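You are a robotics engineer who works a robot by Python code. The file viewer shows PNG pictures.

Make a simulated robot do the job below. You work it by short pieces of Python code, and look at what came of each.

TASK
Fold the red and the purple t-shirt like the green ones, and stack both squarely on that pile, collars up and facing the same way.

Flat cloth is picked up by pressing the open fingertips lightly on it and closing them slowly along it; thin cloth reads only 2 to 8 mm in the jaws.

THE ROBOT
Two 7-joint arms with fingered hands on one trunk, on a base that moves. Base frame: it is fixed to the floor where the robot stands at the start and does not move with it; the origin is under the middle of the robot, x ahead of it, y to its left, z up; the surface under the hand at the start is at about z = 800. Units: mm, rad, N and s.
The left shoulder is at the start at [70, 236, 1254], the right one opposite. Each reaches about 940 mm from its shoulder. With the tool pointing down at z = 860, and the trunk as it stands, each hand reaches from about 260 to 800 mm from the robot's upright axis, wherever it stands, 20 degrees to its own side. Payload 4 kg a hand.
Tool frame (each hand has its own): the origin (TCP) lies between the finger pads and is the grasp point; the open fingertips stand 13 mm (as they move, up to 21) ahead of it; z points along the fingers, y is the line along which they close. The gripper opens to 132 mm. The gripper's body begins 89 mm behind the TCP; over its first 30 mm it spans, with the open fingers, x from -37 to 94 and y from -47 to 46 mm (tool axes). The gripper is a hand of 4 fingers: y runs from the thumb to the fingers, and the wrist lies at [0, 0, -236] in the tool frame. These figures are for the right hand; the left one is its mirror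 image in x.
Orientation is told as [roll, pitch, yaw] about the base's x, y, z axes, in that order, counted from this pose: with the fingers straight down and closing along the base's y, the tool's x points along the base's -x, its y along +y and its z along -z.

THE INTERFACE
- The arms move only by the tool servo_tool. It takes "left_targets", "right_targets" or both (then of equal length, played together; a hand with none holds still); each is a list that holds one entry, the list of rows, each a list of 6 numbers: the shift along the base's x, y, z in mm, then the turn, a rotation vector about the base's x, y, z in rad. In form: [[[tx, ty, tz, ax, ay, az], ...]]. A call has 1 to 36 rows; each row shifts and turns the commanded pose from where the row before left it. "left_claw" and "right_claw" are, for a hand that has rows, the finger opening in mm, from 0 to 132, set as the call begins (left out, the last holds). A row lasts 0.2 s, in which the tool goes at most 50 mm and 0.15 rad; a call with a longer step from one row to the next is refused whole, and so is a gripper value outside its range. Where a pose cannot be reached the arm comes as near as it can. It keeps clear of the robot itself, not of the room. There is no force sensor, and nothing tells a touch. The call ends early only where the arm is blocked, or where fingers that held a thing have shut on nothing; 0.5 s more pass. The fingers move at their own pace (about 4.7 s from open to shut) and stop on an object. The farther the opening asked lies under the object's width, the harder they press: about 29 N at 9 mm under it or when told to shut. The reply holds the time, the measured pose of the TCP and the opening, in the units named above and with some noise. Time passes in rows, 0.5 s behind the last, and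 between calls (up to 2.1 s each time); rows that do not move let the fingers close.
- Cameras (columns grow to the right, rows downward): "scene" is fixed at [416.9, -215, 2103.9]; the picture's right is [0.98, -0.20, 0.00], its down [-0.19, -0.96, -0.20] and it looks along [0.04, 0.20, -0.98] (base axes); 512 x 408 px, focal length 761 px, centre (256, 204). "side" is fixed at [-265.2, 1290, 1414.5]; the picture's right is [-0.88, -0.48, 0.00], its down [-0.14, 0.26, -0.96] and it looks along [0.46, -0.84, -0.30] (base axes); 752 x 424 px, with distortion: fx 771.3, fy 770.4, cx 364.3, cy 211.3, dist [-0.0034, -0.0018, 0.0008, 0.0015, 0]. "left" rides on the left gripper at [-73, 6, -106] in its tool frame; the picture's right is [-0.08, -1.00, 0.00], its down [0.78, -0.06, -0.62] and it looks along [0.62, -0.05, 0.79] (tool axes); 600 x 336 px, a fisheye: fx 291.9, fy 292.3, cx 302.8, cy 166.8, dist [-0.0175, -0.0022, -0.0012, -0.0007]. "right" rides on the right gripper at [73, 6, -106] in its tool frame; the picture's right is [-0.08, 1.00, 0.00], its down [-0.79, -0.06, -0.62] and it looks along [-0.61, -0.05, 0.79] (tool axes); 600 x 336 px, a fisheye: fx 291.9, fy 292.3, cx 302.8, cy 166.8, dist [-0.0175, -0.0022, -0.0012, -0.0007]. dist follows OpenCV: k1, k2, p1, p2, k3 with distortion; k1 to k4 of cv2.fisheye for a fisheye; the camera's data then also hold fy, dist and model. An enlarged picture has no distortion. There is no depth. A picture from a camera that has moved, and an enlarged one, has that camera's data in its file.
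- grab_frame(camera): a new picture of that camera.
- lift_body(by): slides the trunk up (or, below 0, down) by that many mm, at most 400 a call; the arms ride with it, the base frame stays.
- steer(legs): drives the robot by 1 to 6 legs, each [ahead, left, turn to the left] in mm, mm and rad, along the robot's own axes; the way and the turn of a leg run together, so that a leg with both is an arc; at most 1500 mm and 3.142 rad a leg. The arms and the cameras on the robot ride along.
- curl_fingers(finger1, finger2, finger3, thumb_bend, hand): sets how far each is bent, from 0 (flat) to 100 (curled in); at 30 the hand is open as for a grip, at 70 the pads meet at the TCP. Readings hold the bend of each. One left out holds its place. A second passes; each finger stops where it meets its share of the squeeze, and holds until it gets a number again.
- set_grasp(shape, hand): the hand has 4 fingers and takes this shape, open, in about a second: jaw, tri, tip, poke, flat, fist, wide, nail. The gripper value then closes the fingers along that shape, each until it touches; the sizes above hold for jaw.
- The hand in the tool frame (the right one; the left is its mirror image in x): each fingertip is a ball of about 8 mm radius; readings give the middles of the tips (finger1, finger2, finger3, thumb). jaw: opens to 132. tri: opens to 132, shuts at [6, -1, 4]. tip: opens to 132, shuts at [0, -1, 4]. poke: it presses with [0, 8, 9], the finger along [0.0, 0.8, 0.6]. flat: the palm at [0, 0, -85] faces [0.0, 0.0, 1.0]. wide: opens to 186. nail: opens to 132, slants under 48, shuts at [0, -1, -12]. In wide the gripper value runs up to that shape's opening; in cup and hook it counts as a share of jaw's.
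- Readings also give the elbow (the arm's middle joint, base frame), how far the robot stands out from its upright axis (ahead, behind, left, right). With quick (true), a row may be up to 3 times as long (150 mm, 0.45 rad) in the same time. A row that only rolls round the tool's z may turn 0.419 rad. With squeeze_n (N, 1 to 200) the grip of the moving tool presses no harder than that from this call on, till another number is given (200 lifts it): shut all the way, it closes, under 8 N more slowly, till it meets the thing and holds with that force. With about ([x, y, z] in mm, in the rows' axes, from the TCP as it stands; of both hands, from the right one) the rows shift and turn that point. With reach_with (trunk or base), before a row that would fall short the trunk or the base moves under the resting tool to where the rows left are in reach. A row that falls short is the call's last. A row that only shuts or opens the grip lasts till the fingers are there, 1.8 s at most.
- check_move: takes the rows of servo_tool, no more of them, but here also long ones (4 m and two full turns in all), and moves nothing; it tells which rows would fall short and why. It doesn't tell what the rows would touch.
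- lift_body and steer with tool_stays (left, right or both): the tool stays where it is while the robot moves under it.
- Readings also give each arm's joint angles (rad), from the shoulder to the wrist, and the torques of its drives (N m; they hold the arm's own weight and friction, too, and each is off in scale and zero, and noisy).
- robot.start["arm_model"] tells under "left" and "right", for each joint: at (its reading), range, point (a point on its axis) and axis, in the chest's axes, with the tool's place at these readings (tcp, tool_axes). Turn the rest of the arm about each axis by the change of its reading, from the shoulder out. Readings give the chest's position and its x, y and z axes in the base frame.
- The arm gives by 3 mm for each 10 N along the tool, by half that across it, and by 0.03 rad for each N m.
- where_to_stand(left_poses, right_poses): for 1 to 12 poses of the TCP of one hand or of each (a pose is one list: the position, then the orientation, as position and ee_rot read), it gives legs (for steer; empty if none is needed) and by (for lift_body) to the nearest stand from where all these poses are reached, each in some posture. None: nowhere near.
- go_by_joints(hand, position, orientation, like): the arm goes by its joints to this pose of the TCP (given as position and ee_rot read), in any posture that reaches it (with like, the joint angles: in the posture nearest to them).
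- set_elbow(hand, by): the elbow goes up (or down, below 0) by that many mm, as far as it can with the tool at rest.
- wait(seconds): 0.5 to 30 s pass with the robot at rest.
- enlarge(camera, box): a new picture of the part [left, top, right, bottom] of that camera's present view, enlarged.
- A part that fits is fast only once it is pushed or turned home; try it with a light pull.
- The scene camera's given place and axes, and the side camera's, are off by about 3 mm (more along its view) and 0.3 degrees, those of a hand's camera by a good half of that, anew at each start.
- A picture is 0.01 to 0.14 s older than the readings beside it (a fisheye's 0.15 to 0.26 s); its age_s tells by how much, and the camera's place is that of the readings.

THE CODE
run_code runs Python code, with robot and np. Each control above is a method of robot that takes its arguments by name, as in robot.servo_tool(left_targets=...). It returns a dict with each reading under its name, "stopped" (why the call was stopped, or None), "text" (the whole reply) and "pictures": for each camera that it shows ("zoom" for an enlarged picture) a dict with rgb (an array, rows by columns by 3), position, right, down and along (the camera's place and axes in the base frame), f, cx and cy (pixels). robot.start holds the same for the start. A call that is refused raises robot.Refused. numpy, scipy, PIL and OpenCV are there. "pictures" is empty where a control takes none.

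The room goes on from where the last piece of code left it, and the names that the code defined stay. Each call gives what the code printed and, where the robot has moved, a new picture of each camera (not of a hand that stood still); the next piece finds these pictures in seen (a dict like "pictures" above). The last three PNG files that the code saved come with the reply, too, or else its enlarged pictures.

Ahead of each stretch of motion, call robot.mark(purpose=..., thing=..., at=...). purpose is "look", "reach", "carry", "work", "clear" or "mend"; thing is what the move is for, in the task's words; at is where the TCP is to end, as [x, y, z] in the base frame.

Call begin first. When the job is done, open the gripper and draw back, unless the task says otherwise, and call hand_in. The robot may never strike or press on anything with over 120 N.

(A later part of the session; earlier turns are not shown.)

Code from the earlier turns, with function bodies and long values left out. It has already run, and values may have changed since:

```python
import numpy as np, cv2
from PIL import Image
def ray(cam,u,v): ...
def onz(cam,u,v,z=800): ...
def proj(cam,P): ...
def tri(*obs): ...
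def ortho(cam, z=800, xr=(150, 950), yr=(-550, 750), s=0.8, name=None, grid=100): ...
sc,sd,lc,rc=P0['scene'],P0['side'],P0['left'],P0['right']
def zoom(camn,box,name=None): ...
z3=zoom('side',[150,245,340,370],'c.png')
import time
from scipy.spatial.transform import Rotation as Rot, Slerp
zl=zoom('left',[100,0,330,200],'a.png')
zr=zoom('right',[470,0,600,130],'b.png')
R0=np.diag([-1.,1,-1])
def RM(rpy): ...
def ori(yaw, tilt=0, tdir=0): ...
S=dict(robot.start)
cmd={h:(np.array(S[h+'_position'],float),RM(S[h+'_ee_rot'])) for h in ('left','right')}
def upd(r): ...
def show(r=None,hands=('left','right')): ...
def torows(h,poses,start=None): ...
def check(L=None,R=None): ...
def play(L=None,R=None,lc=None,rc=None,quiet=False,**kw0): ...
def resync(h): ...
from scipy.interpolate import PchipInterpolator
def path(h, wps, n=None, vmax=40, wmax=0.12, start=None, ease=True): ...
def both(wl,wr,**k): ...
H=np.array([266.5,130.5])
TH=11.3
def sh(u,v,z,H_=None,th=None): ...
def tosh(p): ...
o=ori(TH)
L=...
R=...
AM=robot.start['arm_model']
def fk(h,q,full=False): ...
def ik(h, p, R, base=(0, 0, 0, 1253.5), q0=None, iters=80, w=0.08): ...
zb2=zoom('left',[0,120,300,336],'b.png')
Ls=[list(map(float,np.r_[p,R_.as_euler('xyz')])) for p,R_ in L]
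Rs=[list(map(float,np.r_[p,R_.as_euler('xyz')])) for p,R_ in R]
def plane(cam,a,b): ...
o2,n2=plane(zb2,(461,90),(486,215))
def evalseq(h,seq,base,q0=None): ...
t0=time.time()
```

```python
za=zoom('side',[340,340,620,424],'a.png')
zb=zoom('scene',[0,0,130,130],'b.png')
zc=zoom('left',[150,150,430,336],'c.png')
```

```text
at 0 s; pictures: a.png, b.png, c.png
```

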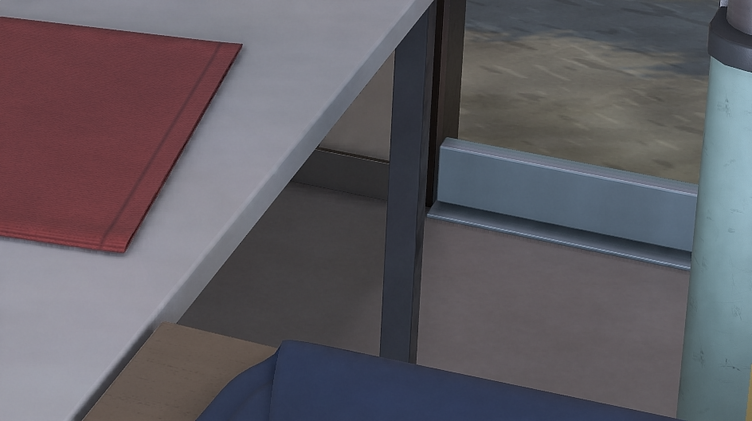

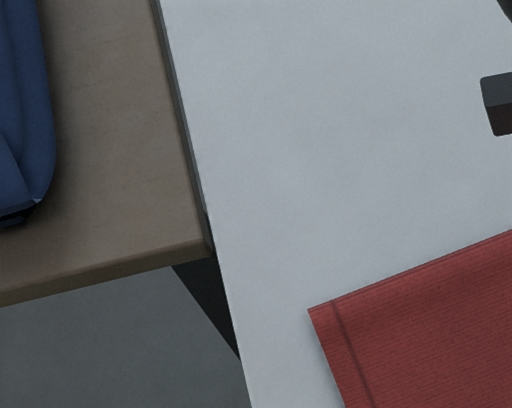

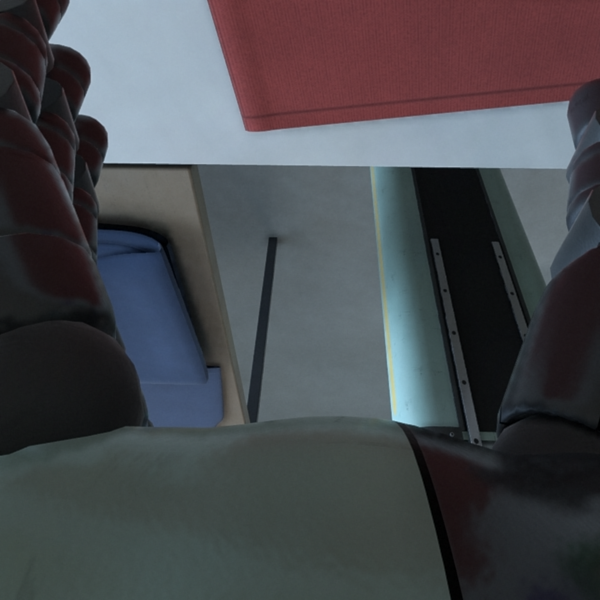

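```python
def xf(seq,b):
    # emulate the stand b=(x,y,heading,chest z) from the present one
    cx,cy,ch=S['robot x, y, heading']; dz=b[3]-S['chest position'][2]
    Rz=Rot.from_euler('z',ch-b[2])
    return [(Rz.apply(np.array(p)-[b[0],b[1],dz])+[cx,cy,0],Rz*R_) for p,R_ in seq]
def chk(b,L=None,R=None):
    t=check(xf(L,b) if L else None,xf(R,b) if R else None)
    return ' | '.join(l[:170] for l in t.split('\n') if 'fingertips' not in l)
o=ori(TH)
L1=[(sh(330,216,860),o),(sh(330,216,820),o),(sh(330,90,930),o),(sh(330,-26,840),o),(sh(330,-60,920),o)]
R1=[(sh(35,140,860),o),(sh(35,140,820),o),(sh(35,90,860),ori(TH,15,TH-90)),(sh(35,45,840),ori(TH,35,TH-90)),(sh(35,0,900),ori(TH,25,TH-90))]
R2=[(sh(330,-216,900),o),(sh(330,-216,820),o),(sh(330,-90,930),o),(sh(330,26,840),o),(sh(330,60,900),o)]
L2=[(sh(35,-140,900),o),(sh(35,-140,820),o),(sh(35,-90,860),ori(TH,15,TH+90)),(sh(35,-45,840),ori(TH,35,TH+90)),(sh(35,0,900),ori(TH,25,TH+90))]
res=[]
for bx in (0,-40,-80,-120):
  for by in (0,30):
    for bh in (0,0.1,0.2,0.3):
      for bz in (1150,1253,1350):
        b=(bx,by,bh,bz)
        ev=evalseq('left',L1[1:4],b)+evalseq('right',R1[1:4],b)+evalseq('left',L2[1:4],b)+evalseq('right',R2[1:4],b)
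        res.append((max(e[0] for e in ev),-min(e[1] for e in ev),b,[ (float(e[1]),e[2]) for e in ev]))
res.sort(key=lambda x:(round(x[0]),x[1]))
for r_ in res[:10]: print(r_)
```

```text
(np.float64(0.0), np.float64(-0.11), (0, 30, 0.3, 1150), [(0.3, 5), (0.26, 5), (0.24, 2), (0.11, 2), (0.37, 4), (0.12, 4), (0.16, 2), (0.28, 4), (0.12, 4), (0.25, 5), (0.21, 5), (0.24, 5)])
(np.float64(0.0), np.float64(-0.09), (0, 30, 0.3, 1253), [(0.39, 5), (0.27, 5), (0.21, 2), (0.09, 2), (0.37, 5), (0.29, 4), (0.14, 2), (0.39, 4), (0.29, 4), (0.33, 5), (0.22, 5), (0.25, 5)])
(np.float64(0.0), np.float64(-0.08), (-40, 0, 0.3, 1150), [(0.29, 3), (0.25, 3), (0.13, 2), (0.08, 2), (0.4, 5), (0.27, 4), (0.24, 2), (0.36, 4), (0.23, 4), (0.25, 5), (0.18, 5), (0.09, 2)])
(np.float64(0.0), np.float64(-0.07), (0, 30, 0.3, 1350), [(0.4, 3), (0.31, 5), (0.07, 2), (0.11, 2), (0.38, 5), (0.51, 4), (0.17, 2), (0.42, 5), (0.52, 4), (0.42, 5), (0.24, 5), (0.17, 2)])
(np.float64(0.0), np.float64(-0.07), (-40, 30, 0.3, 1150), [(0.32, 5), (0.27, 3), (0.07, 2), (0.16, 2), (0.41, 5), (0.2, 4), (0.16, 2), (0.4, 4), (0.24, 4), (0.24, 5), (0.18, 5), (0.23, 5)])
(np.float64(0.0), np.float64(-0.04), (0, 0, 0.3, 1150), [(0.3, 5), (0.25, 5), (0.3, 5), (0.04, 2), (0.4, 5), (0.19, 4), (0.24, 2), (0.23, 4), (0.11, 4), (0.26, 5), (0.21, 5), (0.21, 2)])
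(np.float64(0.0), np.float64(-0.02), (0, 0, 0.3, 1253), [(0.4, 5), (0.27, 5), (0.28, 2), (0.02, 2), (0.36, 5), (0.36, 4), (0.22, 2), (0.35, 4), (0.28, 4), (0.33, 5), (0.22, 5), (0.16, 2)])
(np.float64(2.3), np.float64(-0.02), (0, 0, 0.3, 1350), [(0.37, 3), (0.32, 5), (0.15, 2), (0.03, 2), (0.36, 5), (0.57, 4), (0.24, 2), (0.44, 5), (0.51, 4), (0.42, 5), (0.23, 5), (0.02, 2)])
(np.float64(2.5), np.float64(-0.02), (0, 30, 0.2, 1150), [(0.27, 5), (0.23, 5), (0.29, 5), (0.02, 2), (0.39, 2), (0.19, 4), (0.25, 2), (0.2, 4), (0.05, 4), (0.27, 5), (0.22, 5), (0.14, 2)])
(np.float64(4.3), np.float64(-0.02), (-40, 30, 0.2, 1150), [(0.29, 5), (0.23, 5), (0.28, 2), (0.06, 2), (0.41, 5), (0.28, 4), (0.26, 2), (0.32, 4), (0.17, 4), (0.25, 5), (0.18, 5), (0.02, 2)])
at 0 s; pictures: none, as the robot has not moved
```

```python
print('leg',onz(zb,172,266,770).round(),onz(zb,213,256,770).round(),onz(zb,205,240,797).round(), tri((zb,205,240),(za,163,324)))
for b in [(0,0,0,1253),(0,0,0.3,1253),(-40,0,0.25,1253),(-40,0,0.3,1200),(-40,0,0.3,1150),(-60,20,0.25,1200),(-40,20,0.25,1200),(-40,30,0.2,1180)]:
    print(b,'\n  left fold:',chk(b,L1,R1),'\n  right fold:',chk(b,L2,R2))
```

```text
leg [152. 349. 770.] [176. 350. 770.] [178. 350. 797.] (array([181.1, 347.8, 803.1]), [2.0, 2.0])
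(0, 0, 0, 1253) 
  left fold: right hand would fall short: row 1, 2, 3 (row 1: joint 2, 5 at its end (1 is at the shoulder); short by 87.0 mm and 0.035 rad; another posture of the arm reaches the last 
  right fold: left hand would fall short: row 5 (row 5: joint 4 at its end (1 is at the shoulder); short by 41.0 mm and 0.087 rad; the last pose is in reach with the trunk moved by 50. | right hand would fall short: row 4, 5 (row 4: joint 2 at its end (1 is at the shoulder); short by 135.0 mm and 0.0 rad; no clear posture reaches the last pose from here; 
(0, 0, 0.3, 1253) 
  left fold: every row is in reach 
  right fold: every row is in reach
(-40, 0, 0.25, 1253) 
  left fold: every row is in reach 
  right fold: right hand would fall short: row 4, 5 (row 4: joint 2, 3 at its end (1 is at the shoulder); short by 13.0 mm and 0.0 rad; another posture of the arm reaches the last pose
(-40, 0, 0.3, 1200) 
  left fold: every row is in reach 
  right fold: every row is in reach
(-40, 0, 0.3, 1150) 
  left fold: every row is in reach 
  right fold: every row is in reach
(-60, 20, 0.25, 1200) 
  left fold: every row is in reach 
  right fold: right hand would fall short: row 5 (row 5: joint 2, 3 at its end (1 is at the shoulder); short by 58.0 mm and 0.0 rad; the last pose is in reach with the trunk moved by -
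(-40, 20, 0.25, 1200) 
  left fold: every row is in reach 
  right fold: every row is in reach
(-40, 30, 0.2, 1180) 
  left fold: every row is in reach 
  right fold: right hand would fall short: row 5 (row 5: joint 2, 3 at its end (1 is at the shoulder); short by 24.0 mm and 0.0 rad; another posture of the arm reaches the last pose; w
at 0 s; pictures: scene, side
```

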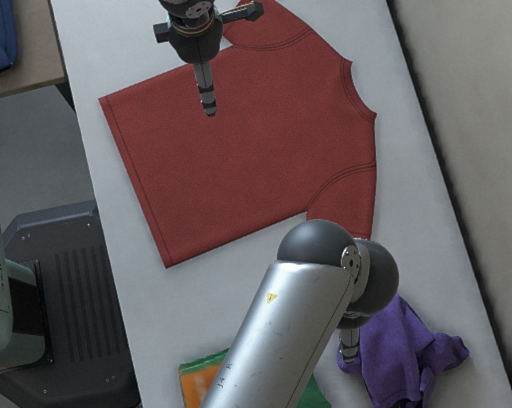

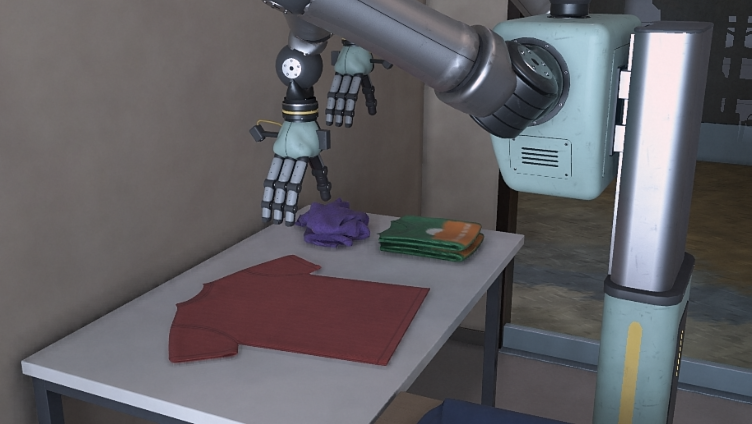

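```python
za=zoom('scene',[0,180,180,408],'a.png')
im=np.clip((za['rgb']/255.)**0.6*255,0,255).astype(np.uint8); Image.fromarray(im).save('a.png')
ortho(sc,z=250,xr=(-300,400),yr=(-400,600),s=0.7,name='b.png')
```

```text
at 0 s; pictures: a.png, b.png
```

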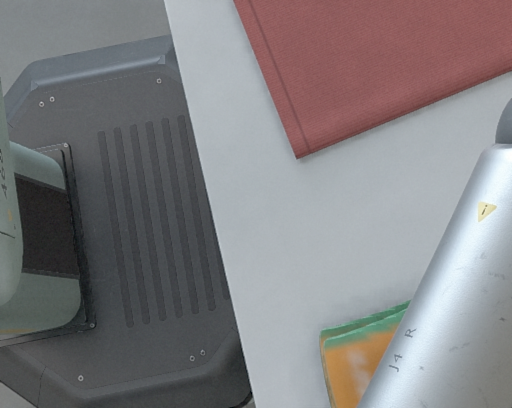

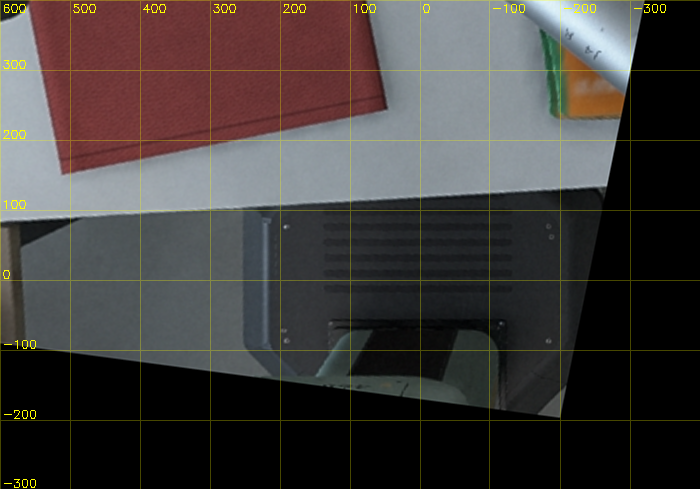

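```python
b=(-20,25,0.3,1253)
t1,t2=chk(b,L1,R1),chk(b,L2,R2); print(t1,t2)
if 'every' in t1 and 'every' in t2:
    robot.mark(purpose='reach',thing='red t-shirt, left sleeve and hem corner',at=[float(x) for x in sh(325,214,815)])
    r=robot.steer(legs=[[-16,28,0.3]]); upd(r); print(r['text'])
    resync('left');resync('right')
    Lp,Rp=both([(sh(300,214,930),o),(sh(325,214,850),o)],[(sh(90,70,950),o),(sh(35,139,850),o)],vmax=28)
    t=check(Lp,Rp); print(len(Lp),t)
    if 'every' in t:
        r=play(Lp,Rp,lc=38,rc=33); print(r['text'])
```

```text
every row is in reach every row is in reach
time_s: 2.0
left_position: [320.2, 372.9, 1032.8]
left_ee_rot: [-0.005, -0.006, 0.3]
left_opening: 131.9
left_shape: jaw
left_bend: [30.0, 30.0, 30.0, 30.0]
left_fingertips: [[-23.0, 74.2, 4.8], [0.3, 74.4, 5.2], [22.7, 73.2, 5.1], [-0.4, -76.3, 4.3]]
left_joint angles: [2.307, 0.81, -2.161, 2.232, -1.246, 0.361, -1.808]
left_joint torques: [12.38, -5.03, 6.83, -3.42, 0.1, -0.07, -0.06]
left_elbow: [100.9, 554.0, 1415.0]
right_position: [537.3, 38.7, 1115.4]
right_ee_rot: [-0.002, 0.002, 0.31]
right_opening: 131.9
right_shape: jaw
right_bend: [30.0, 30.0, 30.0, 30.0]
right_fingertips: [[23.5, 74.0, 4.9], [-0.1, 73.9, 4.5], [-23.2, 73.9, 5.0], [0.0, -74.4, 4.2]]
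right_joint angles: [2.337, 0.428, -2.152, 1.724, -1.253, 0.641, 1.187]
right_joint torques: [17.97, -1.34, 6.54, -4.36, -0.1, 0.13, 0.01]
right_elbow: [390.0, -218.9, 1467.8]
trunk travel left (down, up): [-733.0, 207.0]
robot x, y, heading: [-18.1, 22.4, 0.306]
stands out: [590.0, 290.0, 550.0, 440.0]
chest position: [-15.7, 27.3, 1253.4]
chest axes: [[0.9544, 0.2985, -0.0034], [-0.2985, 0.9544, -0.0006], [0.003, 0.0016, 1.0]]
18 every row is in reach
left fingertips at the last pose, as now bent (base frame): [[551.0, 480.0, 846.0], [528.0, 476.0, 846.0], [506.0, 471.0, 846.0], [558.0, 329.0, 847.0]]
right fingertips at the last pose, as now bent (base frame): [[235.0, 341.0, 845.0], [258.0, 345.0, 845.0], [281.0, 350.0, 845.0], [287.0, 199.0, 846.0]]
left [542.6 403.5 851.5] err [-0.7 -0.5  1.5] [0.002 0.    0.002] open 37.4 tq [22.29, -0.7, 5.95, -3.57, 0.0, 0.12, 0.05]
right [272.9 273.  850.4] err [-0.7 -0.7  0.4] [-0.003  0.001 -0.   ] open 33.4 tq [16.05, 3.07, 7.39, -1.45, -0.08, 0.15, 0.07]
time_s: 6.7
left_position: [542.6, 403.5, 851.5]
left_ee_rot: [0.002, 0.0, 0.199]
left_opening: 37.4
left_shape: jaw
left_bend: [58.0, 58.0, 58.0, 59.0]
left_fingertips: [[-22.8, 26.9, 5.1], [0.7, 27.4, 4.2], [23.0, 27.4, 6.0], [-0.2, -29.0, 4.3]]
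left_joint angles: [1.707, 0.298, -2.222, 1.136, -1.054, 0.36, -2.354]
left_joint torques: [22.29, -0.7, 5.95, -3.57, 0.0, 0.12, 0.05]
left_elbow: [277.0, 446.9, 1281.8]
right_position: [272.9, 273.0, 850.4]
right_ee_rot: [-0.003, 0.002, 0.197]
right_opening: 33.4
right_shape: jaw
right_bend: [60.0, 60.0, 60.0, 60.0]
right_fingertips: [[22.9, 23.7, 4.8], [-0.2, 24.0, 4.7], [-23.4, 24.5, 5.0], [0.1, -26.8, 3.0]]
right_joint angles: [1.775, -0.33, -2.037, 1.658, -1.026, 0.147, 2.089]
right_joint torques: [16.05, 3.07, 7.39, -1.45, -0.08, 0.15, 0.07]
right_elbow: [378.0, 47.9, 1306.0]
left joints allow a turn about the tool's z of: [0.873, -5.585]
right joints allow a turn about the tool's z of: [1.047, -0.873]
trunk travel left (down, up): [-733.0, 207.0]
robot x, y, heading: [-18.1, 22.4, 0.306]
stands out: [750.0, 290.0, 400.0, 310.0]
chest position: [-15.3, 28.4, 1254.4]
chest axes: [[0.9545, 0.2983, -0.004], [-0.2983, 0.9545, -0.0013], [0.0034, 0.0024, 1.0]]
at 7 s; pictures: scene, right, left, side
```

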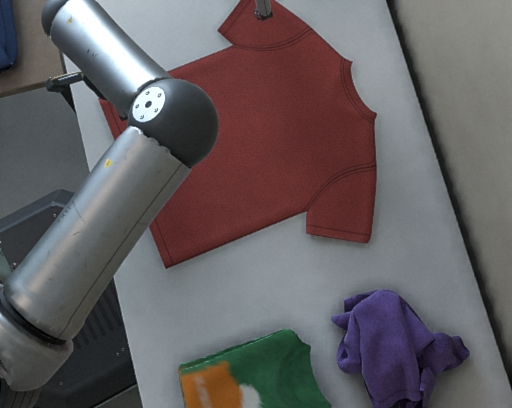

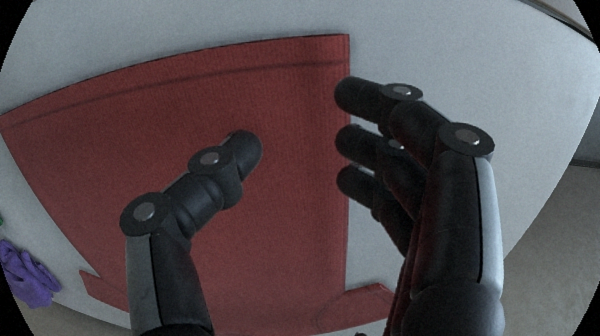

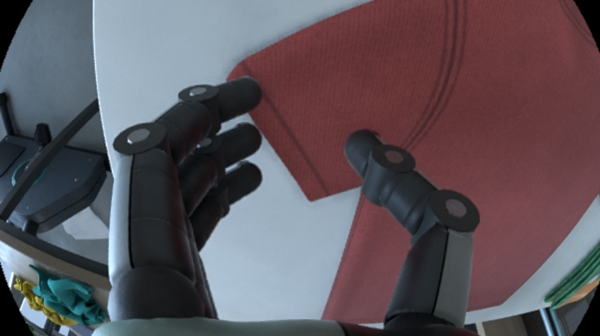

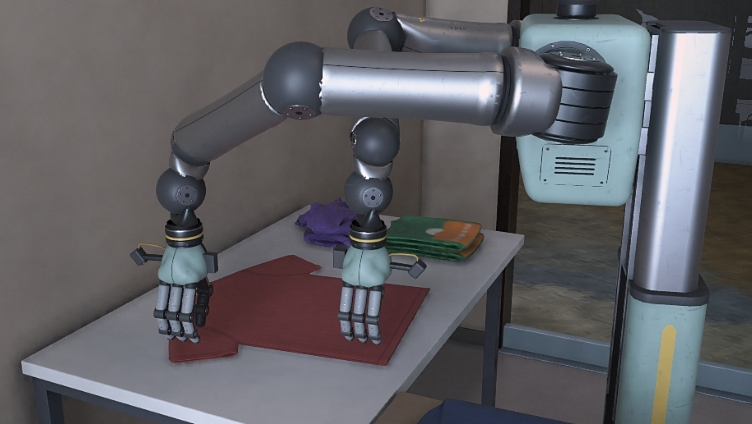

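```python
def tips(h):
    A=RM(S[h+'_ee_rot']).as_matrix()@R0
    return np.array(S[h+'_position'])+np.array(S[h+'_fingertips'])@A.T
def land(h,z=806,cam=None,pts=None,sc_=2):
    cam=cam or seen[h]; im=cv2.resize(cam['rgb'],None,fx=sc_,fy=sc_,interpolation=cv2.INTER_CUBIC)
    T=tips(h) if pts is None else np.array(pts,float)
    for t in T:
        if pts is None:
            u=proj(cam,t)*sc_; cv2.circle(im,(int(u[0]),int(u[1])),3,(0,255,255),-1)
        u=proj(cam,[t[0],t[1],z])*sc_; cv2.circle(im,(int(u[0]),int(u[1])),4,(0,255,0),-1)
    return im
Image.fromarray(np.vstack([land('left'),land('right')])).save('a.png')
cr,cl=seen['right'],seen['left']
for z in (800,806,812):
    print(z,'hemL',tosh(onz(cr,349,34,z)),'hemR',tosh(onz(cr,0,114,z)),'pitL',tosh(onz(cr,345,290,z)),'| slv low',tosh(onz(cl,309,201,z)),'pit',tosh(onz(cl,361,187,z)),'top',tosh(onz(cl,230,72,z)))
print(tri((cr,349,34),(sc,99,98),(sd,388,365)),tri((cl,309,201),(seen['scene'],218,30),(z3,351,366)))
ortho(seen['scene'],z=845,xr=(200,800),yr=(-450,100),s=1.3,grid=50,name='b.png')
```

```text
800 hemL [ -4.5 165.1] hemR [  -4.4 -157.2] pitL [264.4 167.2] | slv low [242.  203.1] pit [259.1 166. ] top [340.2 257.7]
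806 hemL [ -5.8 164.3] hemR [  -5.7 -145.7] pitL [252.9 166.3] | slv low [247.9 203.7] pit [264.3 168. ] top [342.4 256.2]
812 hemL [ -7.1 163.5] hemR [  -7.  -134.3] pitL [241.3 165.4] | slv low [253.8 204.3] pit [269.6 170.1] top [344.6 254.8]
(array([231.6, 291.4, 808.6]), [3.6, 1.8, 1.8]) (array([468.7, 378.4, 808.1]), [2.2, 2.2, 1.9])
at 7 s; pictures: a.png, b.png
```

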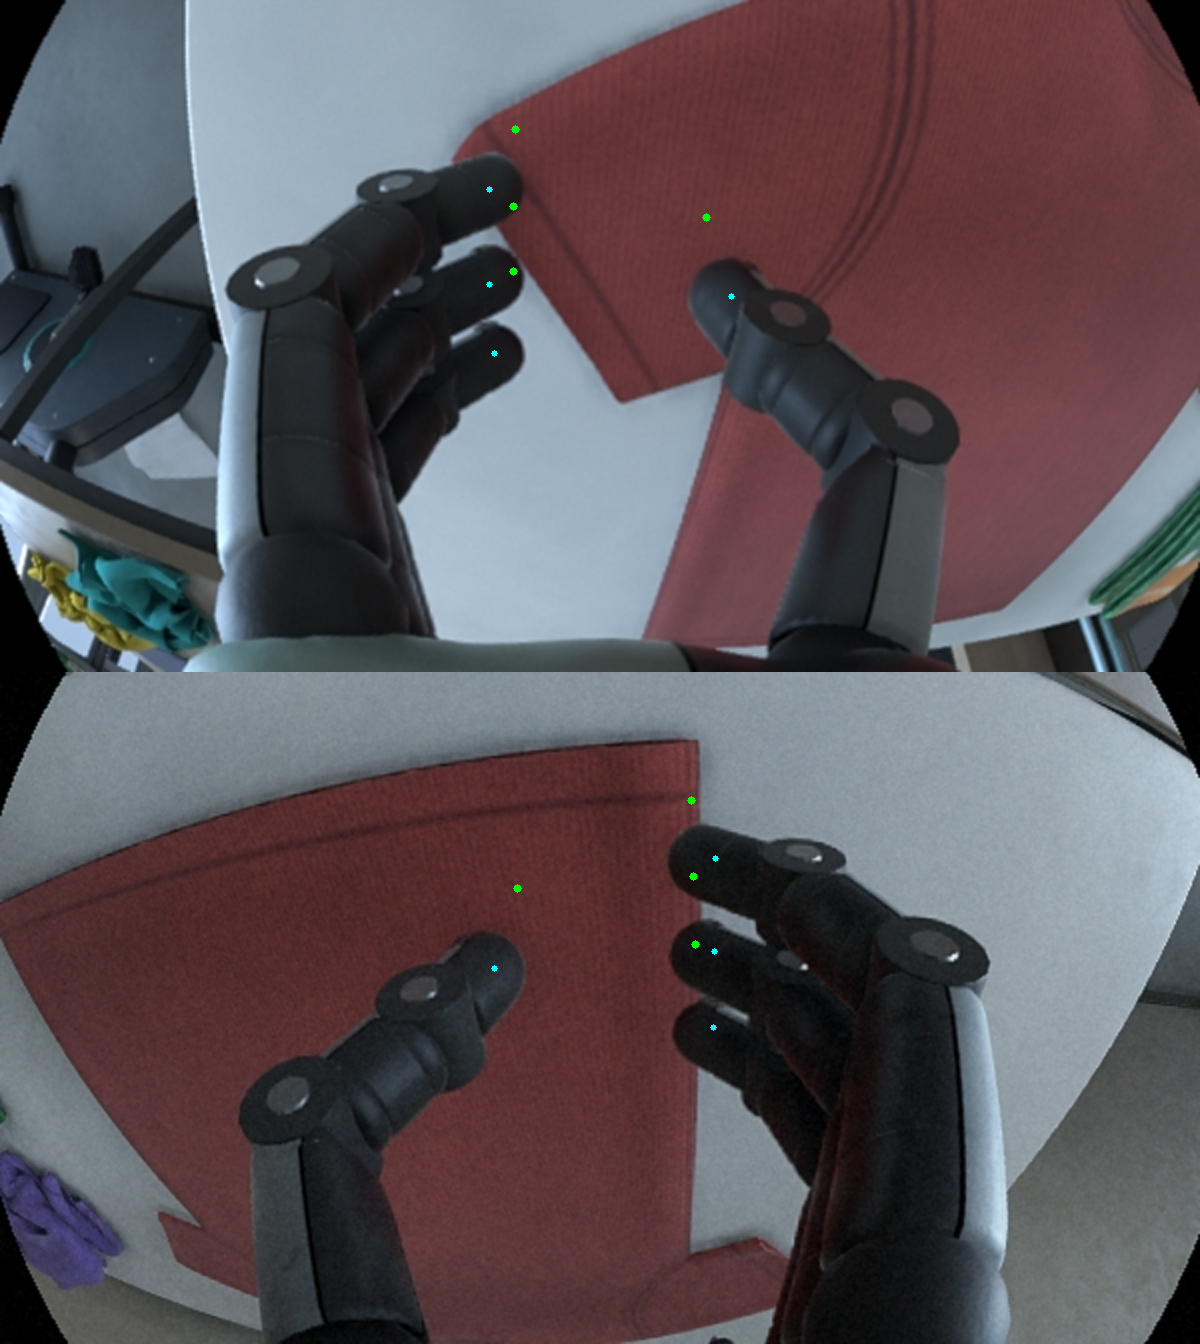

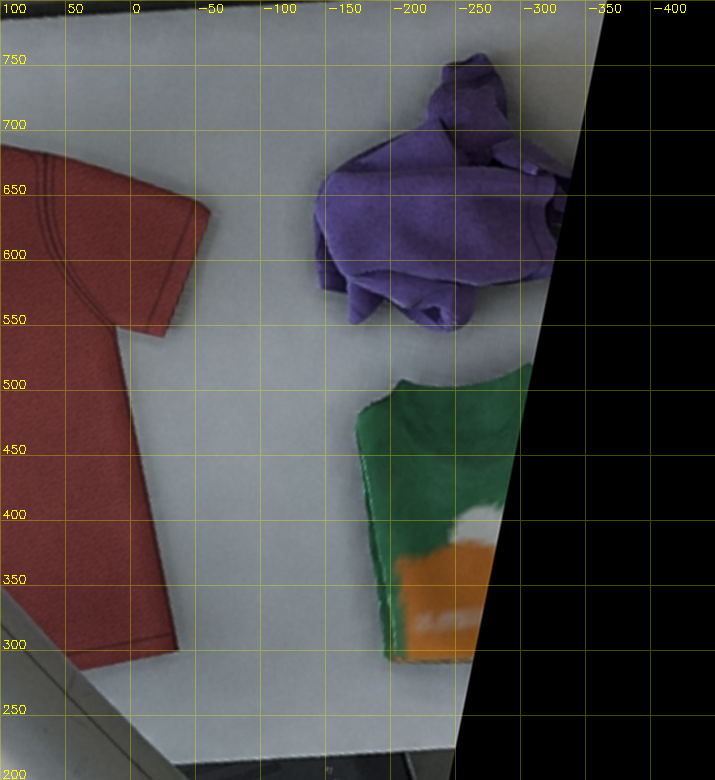

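```python
def Fest(h):
    # external force on the tool, from the drive torques less a reference
    q=S[h+'_joint angles']; P,A,pts,axs=fk(h,q,True)
    return np.cross(axs,P-pts)/1000, np.array(S[h+'_joint torques'])
def st(h):
    T=np.array(S[h+'_fingertips']); p=np.array(S[h+'_position'])
    print(h,'cmd z %.1f'%cmd[h][0][2],'err',(p-cmd[h][0]).round(1),'tipz',T[:,2],'op',S[h+'_opening'],'tq',S[h+'_joint torques'][:6])
Lp,Rp=both([(sh(324,216,822),o)],[(sh(32,143,820),o)],vmax=12)
play(Lp,Rp,quiet=True); st('left');st('right')
for zl_,zr_ in ((819,817),(816,814),(814,812)):
    play([(sh(324,216,zl_),o)],[(sh(32,143,zr_),o)],quiet=True); st('left');st('right')
```

```text
left cmd z 822.0 err [-0.4 -0.1  1. ] tipz [5.1 4.2 6.  4.3] op 37.4 tq [22.19, -0.05, 6.24, -3.04, -0.09, -0.09]
right cmd z 820.0 err [-0.6 -0.5  0.4] tipz [4.8 4.7 5.  3. ] op 33.4 tq [16.6, 1.28, 7.68, 0.41, -0.12, -0.02]
left cmd z 819.0 err [-0.7 -0.8  1. ] tipz [5.1 4.2 6.  4.3] op 37.4 tq [22.24, -0.66, 5.27, -3.61, 0.13, -0.11]
right cmd z 817.0 err [-1.2 -1.1  0.7] tipz [4.8 4.7 5.  3. ] op 33.4 tq [16.2, 0.0, 7.39, 0.21, 0.03, 0.14]
left cmd z 816.0 err [-0.9 -0.4  2.9] tipz [5.1 4.2 6.  4.3] op 37.4 tq [20.34, -0.97, 4.98, -3.4, 0.04, 0.0]
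right cmd z 814.0 err [-1.1 -1.   2.7] tipz [4.8 4.7 5.  3. ] op 33.5 tq [14.72, 0.4, 6.6, -0.03, 0.02, 0.13]
left cmd z 814.0 err [ 0.1 -0.5  4.4] tipz [5.1 4.2 6.  4.3] op 37.7 tq [19.71, -0.15, 4.42, -2.56, 0.28, -0.18]
right cmd z 812.0 err [-1.2 -0.9  4.5] tipz [4.8 4.7 5.  3. ] op 33.4 tq [13.59, 0.87, 5.69, 1.35, 0.35, -0.15]
at 10 s; pictures: scene, right, left, side
```

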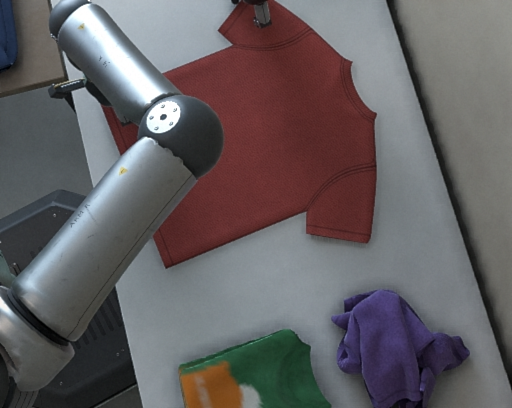

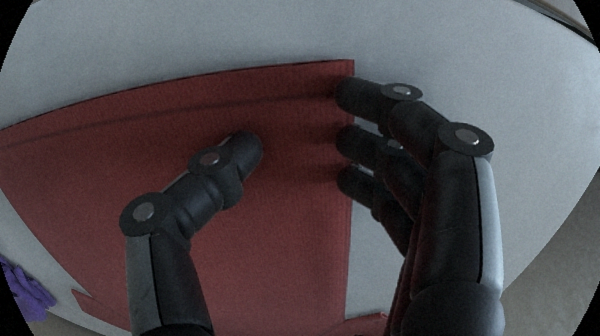

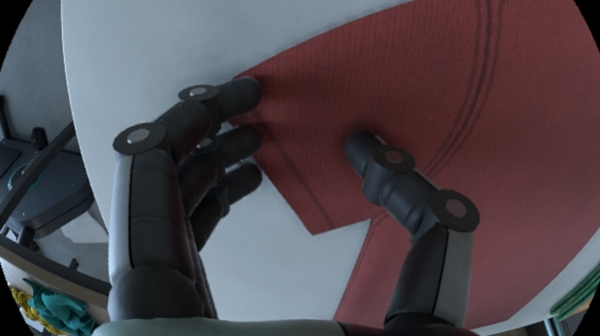

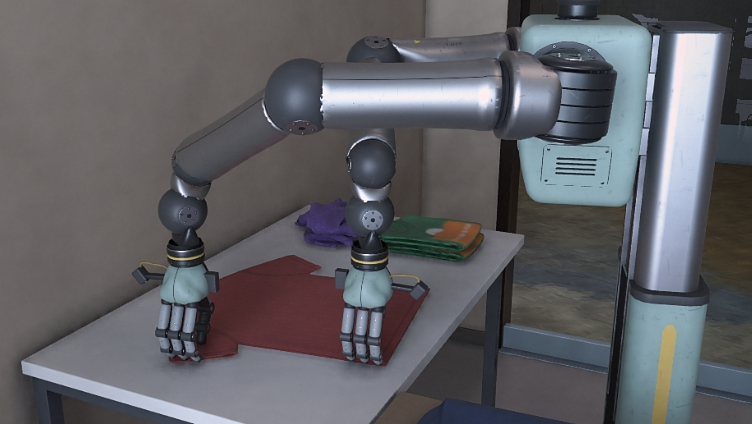

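```python
def lin(h,p,n,R_=None):
    p0,Q0=cmd[h]; R_=R_ if R_ is not None else Q0
    sl=Slerp([0,1],Rot.concatenate([Q0,R_]))
    return [(p0+(np.array(p)-p0)*(i+1)/n,sl((i+1)/n)) for i in range(n)]
Lp=lin('left',sh(324,216-15,815),6); Rp=lin('right',sh(32,143-13,813),5)
Lp+= [Lp[-1]]*3
r=play(Lp,Rp,lc=0,rc=0); st('left');st('right'); print(S['left_fingertips'],S['right_fingertips'])
```

```text
left [544.9 390.2 819.2] err [ 0.1 -0.9  4.2] [ 0.002 -0.002  0.002] open 0.0 tq [19.94, -0.61, 3.86, -3.02, 0.13, -0.2, 0.09]
right [271.1 263.5 817. ] err [-1.3 -0.8  4. ] [ 0.     0.    -0.002] open 0.0 tq [13.35, 0.69, 5.56, 0.82, 0.52, -0.11, 0.1]
left cmd z 815.0 err [ 0.1 -0.9  4.2] tipz [2.3 6.2 2.8 4. ] op 0.0 tq [19.94, -0.61, 3.86, -3.02, 0.13, -0.2]
right cmd z 813.0 err [-1.3 -0.8  4. ] tipz [-0.4  6.2  2.5  3.2] op 0.0 tq [13.35, 0.69, 5.56, 0.82, 0.52, -0.11]
[[-22.8, -4.6, 2.3], [0.5, 7.6, 6.2], [23.0, -4.9, 2.8], [0.5, -10.2, 4.0]] [[23.1, -9.0, -0.4], [0.0, 6.8, 6.2], [-23.0, -6.7, 2.5], [-0.7, -10.4, 3.2]]
at 12 s; pictures: scene, right, left, side
```

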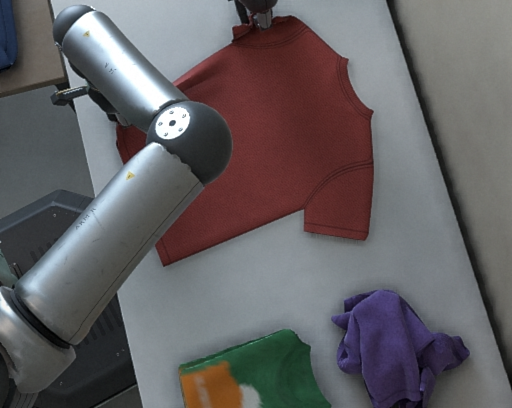

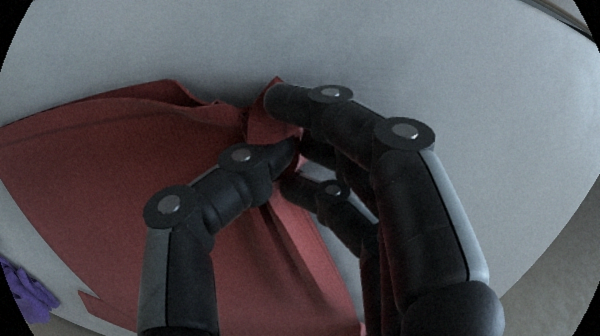

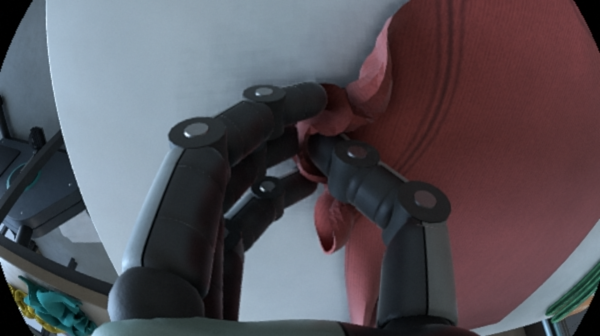

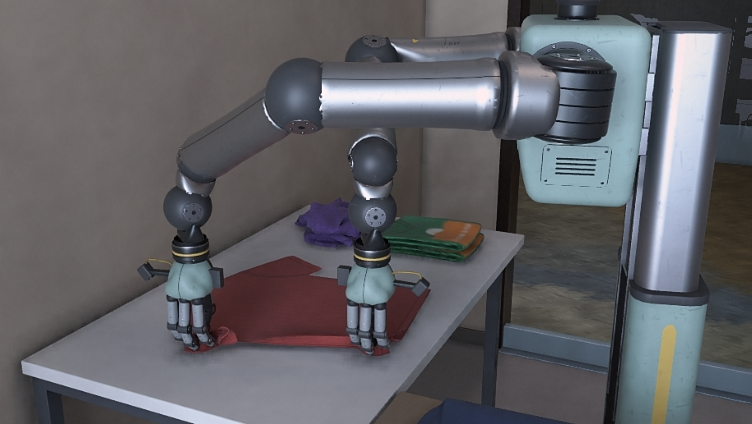

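```python
a=zoom('right',[190,50,370,230]);b_=zoom('left',[240,50,420,260])
Image.fromarray(np.hstack([a['rgb'],b_['rgb']])).save('a.png')
zoom('side',[150,290,440,385],'b.png');
```

```text
at 13 s; pictures: a.png, b.png
```

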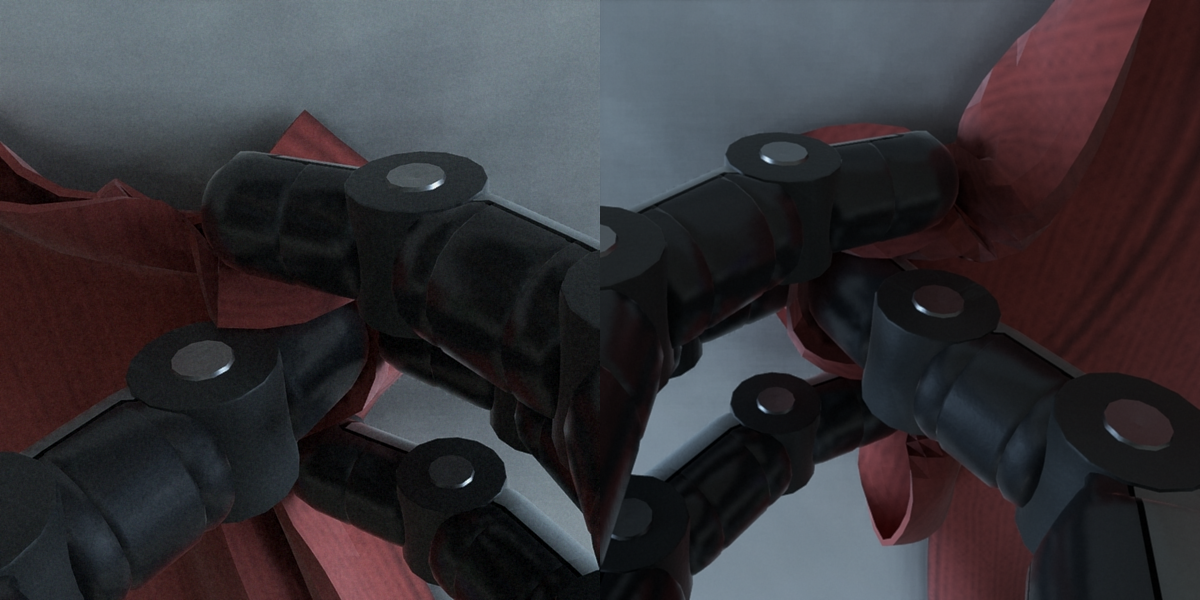

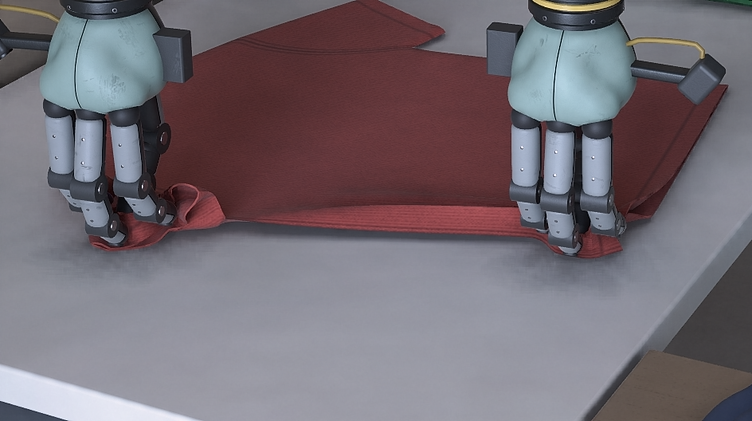

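```python
s_=seen['scene']
for n,p in dict(hemR=(163,266),colL=(347,58),colR=(373,111),pitR=(303,208)).items(): print(n,tosh(onz(s_,*p,806)))
robot.mark(purpose='work',thing='fold the left side of the red t-shirt',at=[float(x) for x in sh(320,-20,835)])
Lp=path('left',[(sh(324,198,840),o),(sh(322,165,892),o),(sh(320,105,918),o)],n=9)
Rp=path('right',[(sh(32,128,828),o),(sh(32,115,846),ori(TH,6,TH-90)),(sh(32,92,856),ori(TH,16,TH-90))],n=9)
r=play(Lp,Rp)
```

```text
hemR [  -5.5 -159.8]
colL [439.9  63.8]
colR [441.5 -46. ]
pitR [ 255.9 -159.7]
left [559.9 295.1 919.8] err [ 0.2 -1.1  1.8] [0.002 0.    0.002] open 0.0 tq [21.77, 0.11, 5.88, -4.37, 0.13, -0.15, 0.07]
right [279.  226.  856.4] err [-0.9 -1.   0.4] [-0.003 -0.003  0.004] open 0.0 tq [16.44, 0.08, 7.94, 1.27, 0.47, 0.29, 0.12]
at 15 s; pictures: scene, right, left, side
```

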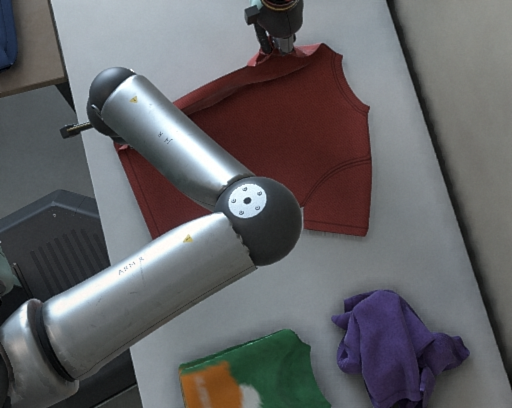

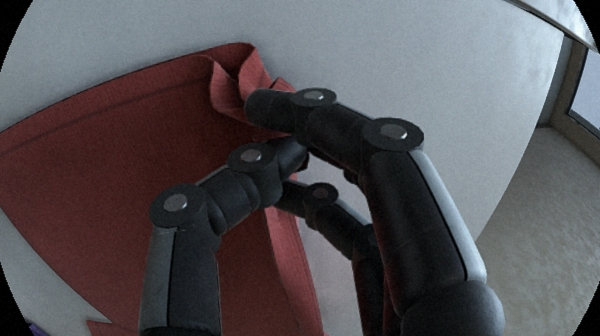

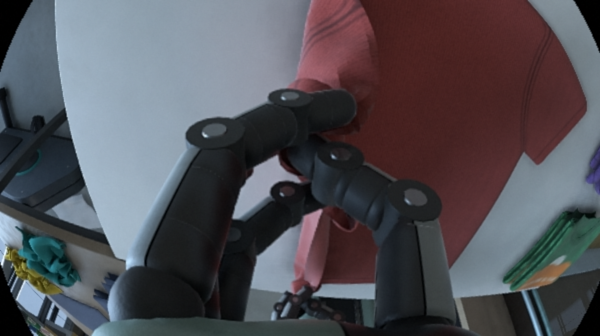

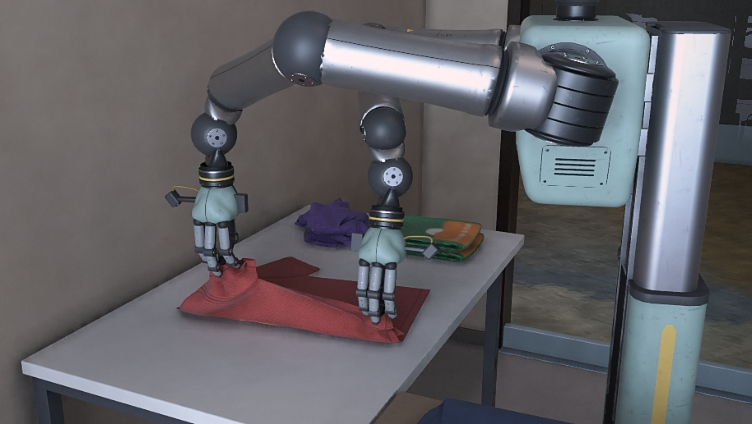

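```python
def shortho(cam,z=806,ur=(-60,500),vr=(-300,300),s=1.5,name=None,grid=50,gam=1.0):
    Hh=int((ur[1]-ur[0])*s);W=int((vr[1]-vr[0])*s)
    U,V=np.meshgrid(ur[1]-(np.arange(Hh)+.5)/s,vr[1]-(np.arange(W)+.5)/s,indexing='ij')
    a=np.radians(TH); X=H[0]+U*np.cos(a)-V*np.sin(a); Y=H[1]+U*np.sin(a)+V*np.cos(a)
    uv=proj(cam,np.stack([X,Y,np.full_like(X,z)],-1)).astype(np.float32)
    im=cv2.remap(cam['rgb'],uv[...,0],uv[...,1],cv2.INTER_CUBIC)
    im=np.ascontiguousarray((255*(im/255.)**gam).astype(np.uint8)); ov=im.copy()
    for x in range(int(np.ceil(ur[0]/grid)*grid),ur[1]+1,grid):
        r_=int((ur[1]-x)*s);cv2.line(ov,(0,r_),(W,r_),(255,255,0),1)
        for I in (im,ov): cv2.putText(I,str(x),(2,r_-2),0,0.4,(255,255,0),1)
    for y in range(int(np.ceil(vr[0]/grid)*grid),vr[1]+1,grid):
        c_=int((vr[1]-y)*s);cv2.line(ov,(c_,0),(c_,Hh),(255,255,0),1)
        for I in (im,ov): cv2.putText(I,str(y),(c_+2,12),0,0.4,(255,255,0),1)
    im=cv2.addWeighted(im,0.78,ov,0.22,0)
    if name: Image.fromarray(im).save(name)
    return im
zs=zoom('scene',[90,10,400,280]); shortho(zs,name='a.png',gam=0.8)
zoom('side',[160,245,450,360],'b.png')
shortho(seen['right'],z=803,ur=(-60,300),vr=(-200,200),name='c.png',gam=0.7);
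```

```text
at 16 s; pictures: a.png, b.png, c.png
```

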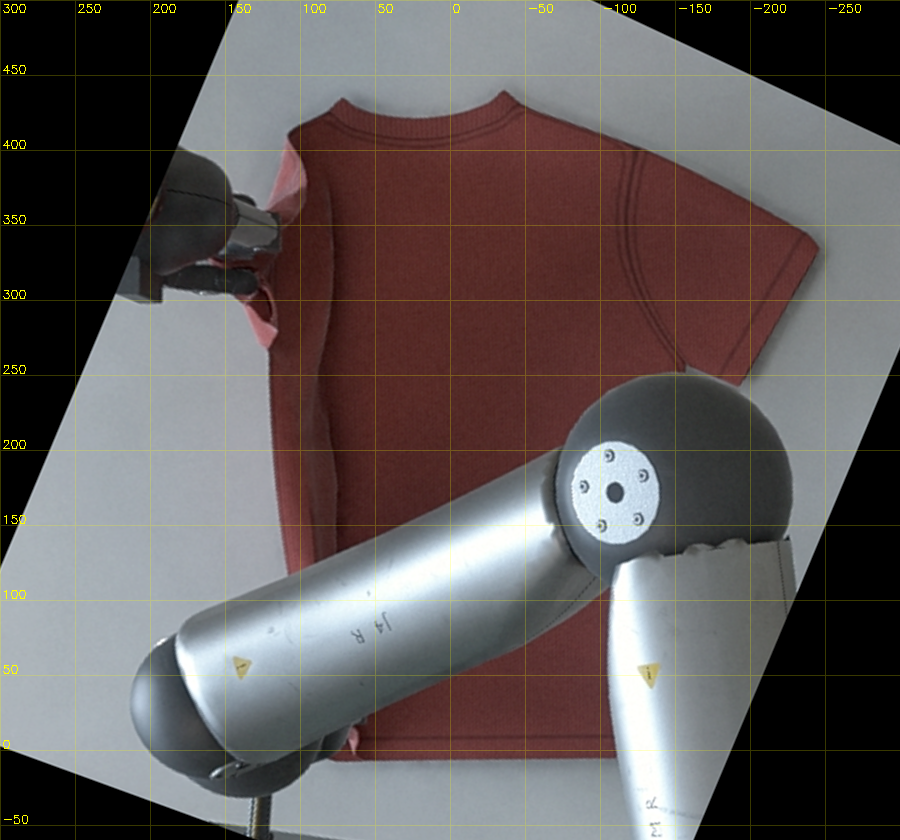

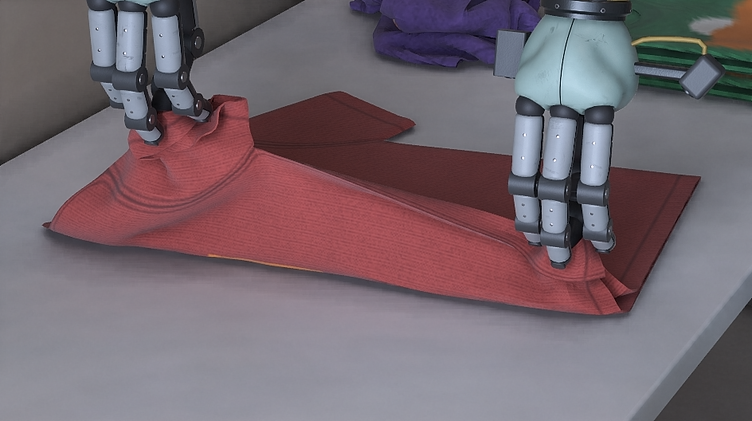

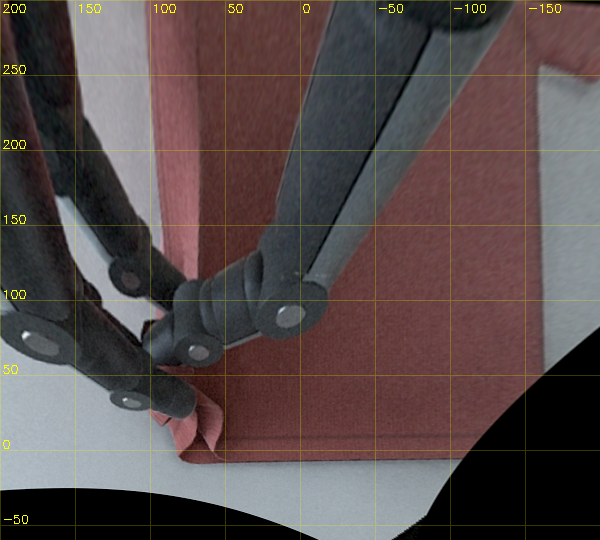

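```python
Lp=path('left',[(sh(321,55,895),o),(sh(322,15,855),o),(sh(323,2,834),o)],n=9)
Rp=path('right',[(sh(31,76,851),ori(TH,26,TH-90)),(sh(31,62,841),ori(TH,36,TH-90)),(sh(31,55,832),ori(TH,42,TH-90))],n=9)
t=check(Lp,Rp); print(t.split('\n')[0])
if 'every' in t:
    r=play(Lp,Rp)
    zs=zoom('scene',[90,10,400,280]); shortho(zs,name='a.png',gam=0.8)
    zoom('side',[160,245,450,360],'b.png')
    shortho(seen['right'],z=803,ur=(-60,300),vr=(-200,200),name='c.png',gam=0.7) if False else None
```

```text
every row is in reach
left [582.1 195.4 834.9] err [-0.7 -0.4  0.9] [ 0.002 -0.002  0.002] open 0.0 tq [21.75, 0.27, 4.6, -3.84, 0.08, -0.05, 0.09]
right [285.5 190.5 832.7] err [-0.6 -0.   0.7] [-0.003 -0.004  0.002] open 0.0 tq [14.45, -0.44, 7.04, 4.76, 1.19, 0.31, 0.13]
at 19 s; pictures: scene, right, left, side, a.png, b.png
```

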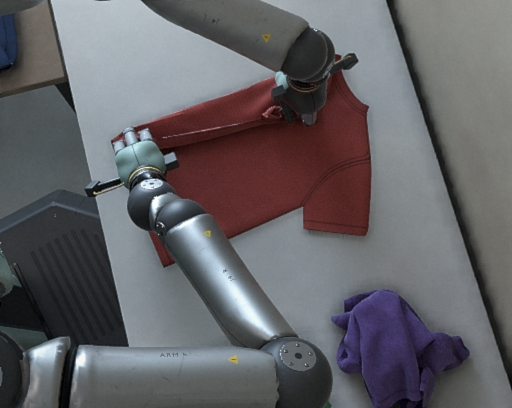

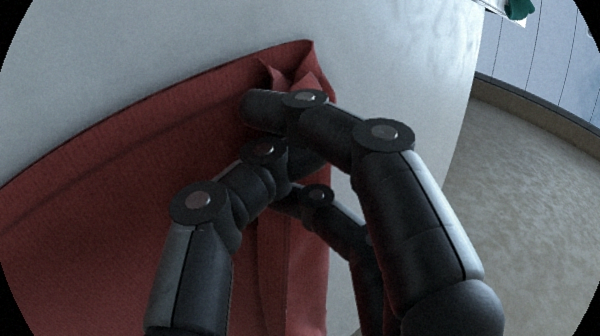

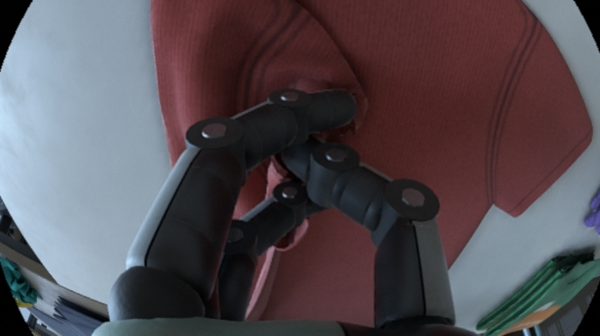

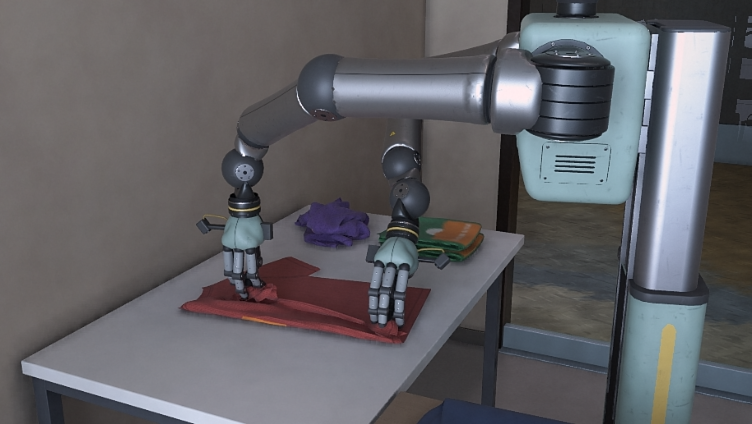

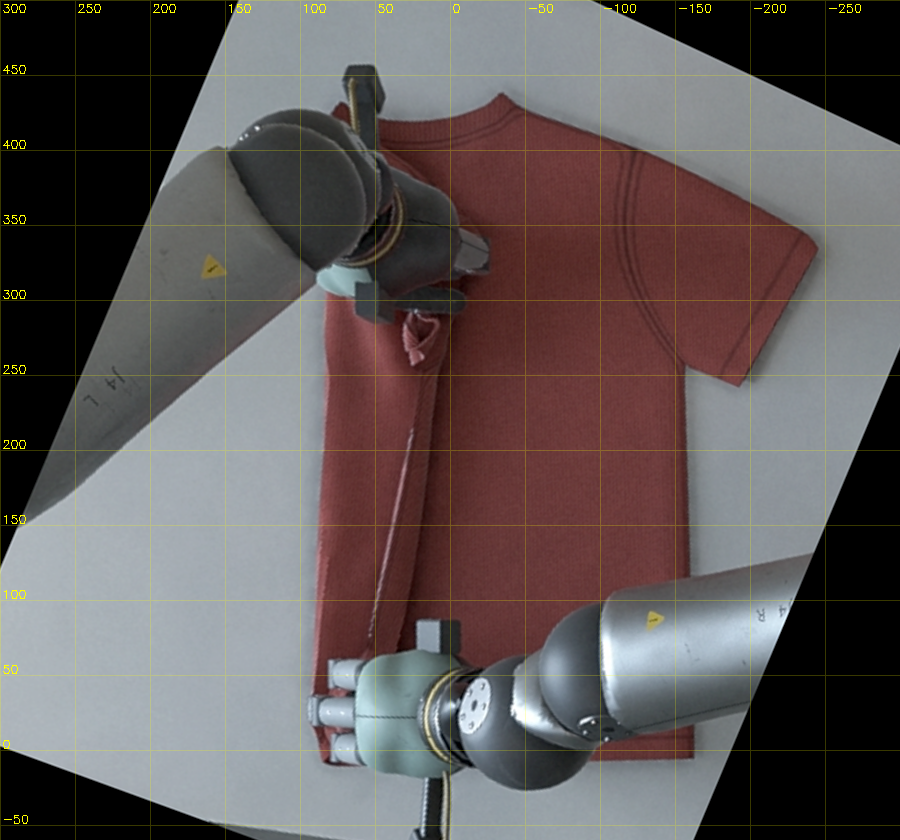

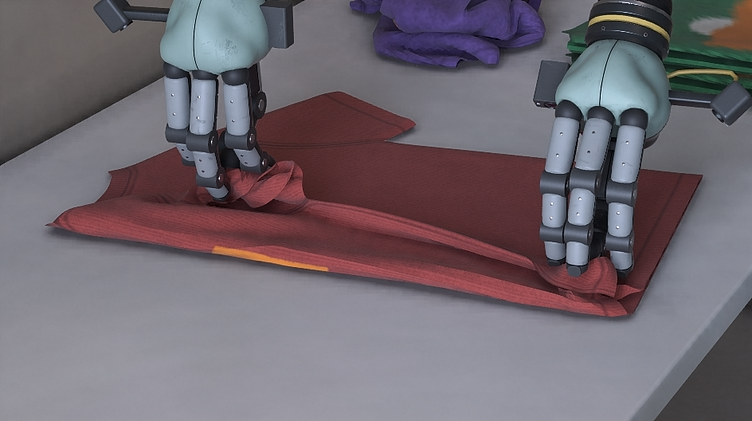

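```python
zz=zoom('side',[160,245,450,360])
for p in [(48,225),(100,238),(215,253),(328,272),(480,298),(630,315)]: print(p,tosh(onz(zz,*p,806)))
print('collar R',tosh(onz(zz,108,171,807)),'hemR',tosh(onz(zz,702,174,806)))
a=shortho(seen['left'],z=806,ur=(150,500),vr=(-200,200),gam=0.8)
Image.fromarray(a).save('a.png')
```

```text
(48, 225) [439.7  62.9]
(100, 238) [392.2  71.8]
(215, 253) [301.9  70.2]
(328, 272) [213.5  75. ]
(480, 298) [99.9 81.8]
(630, 315) [-3.1 76.1]
collar R [445.9 -38.7] hemR [   3.1 -171.9]
at 22 s; pictures: a.png
```

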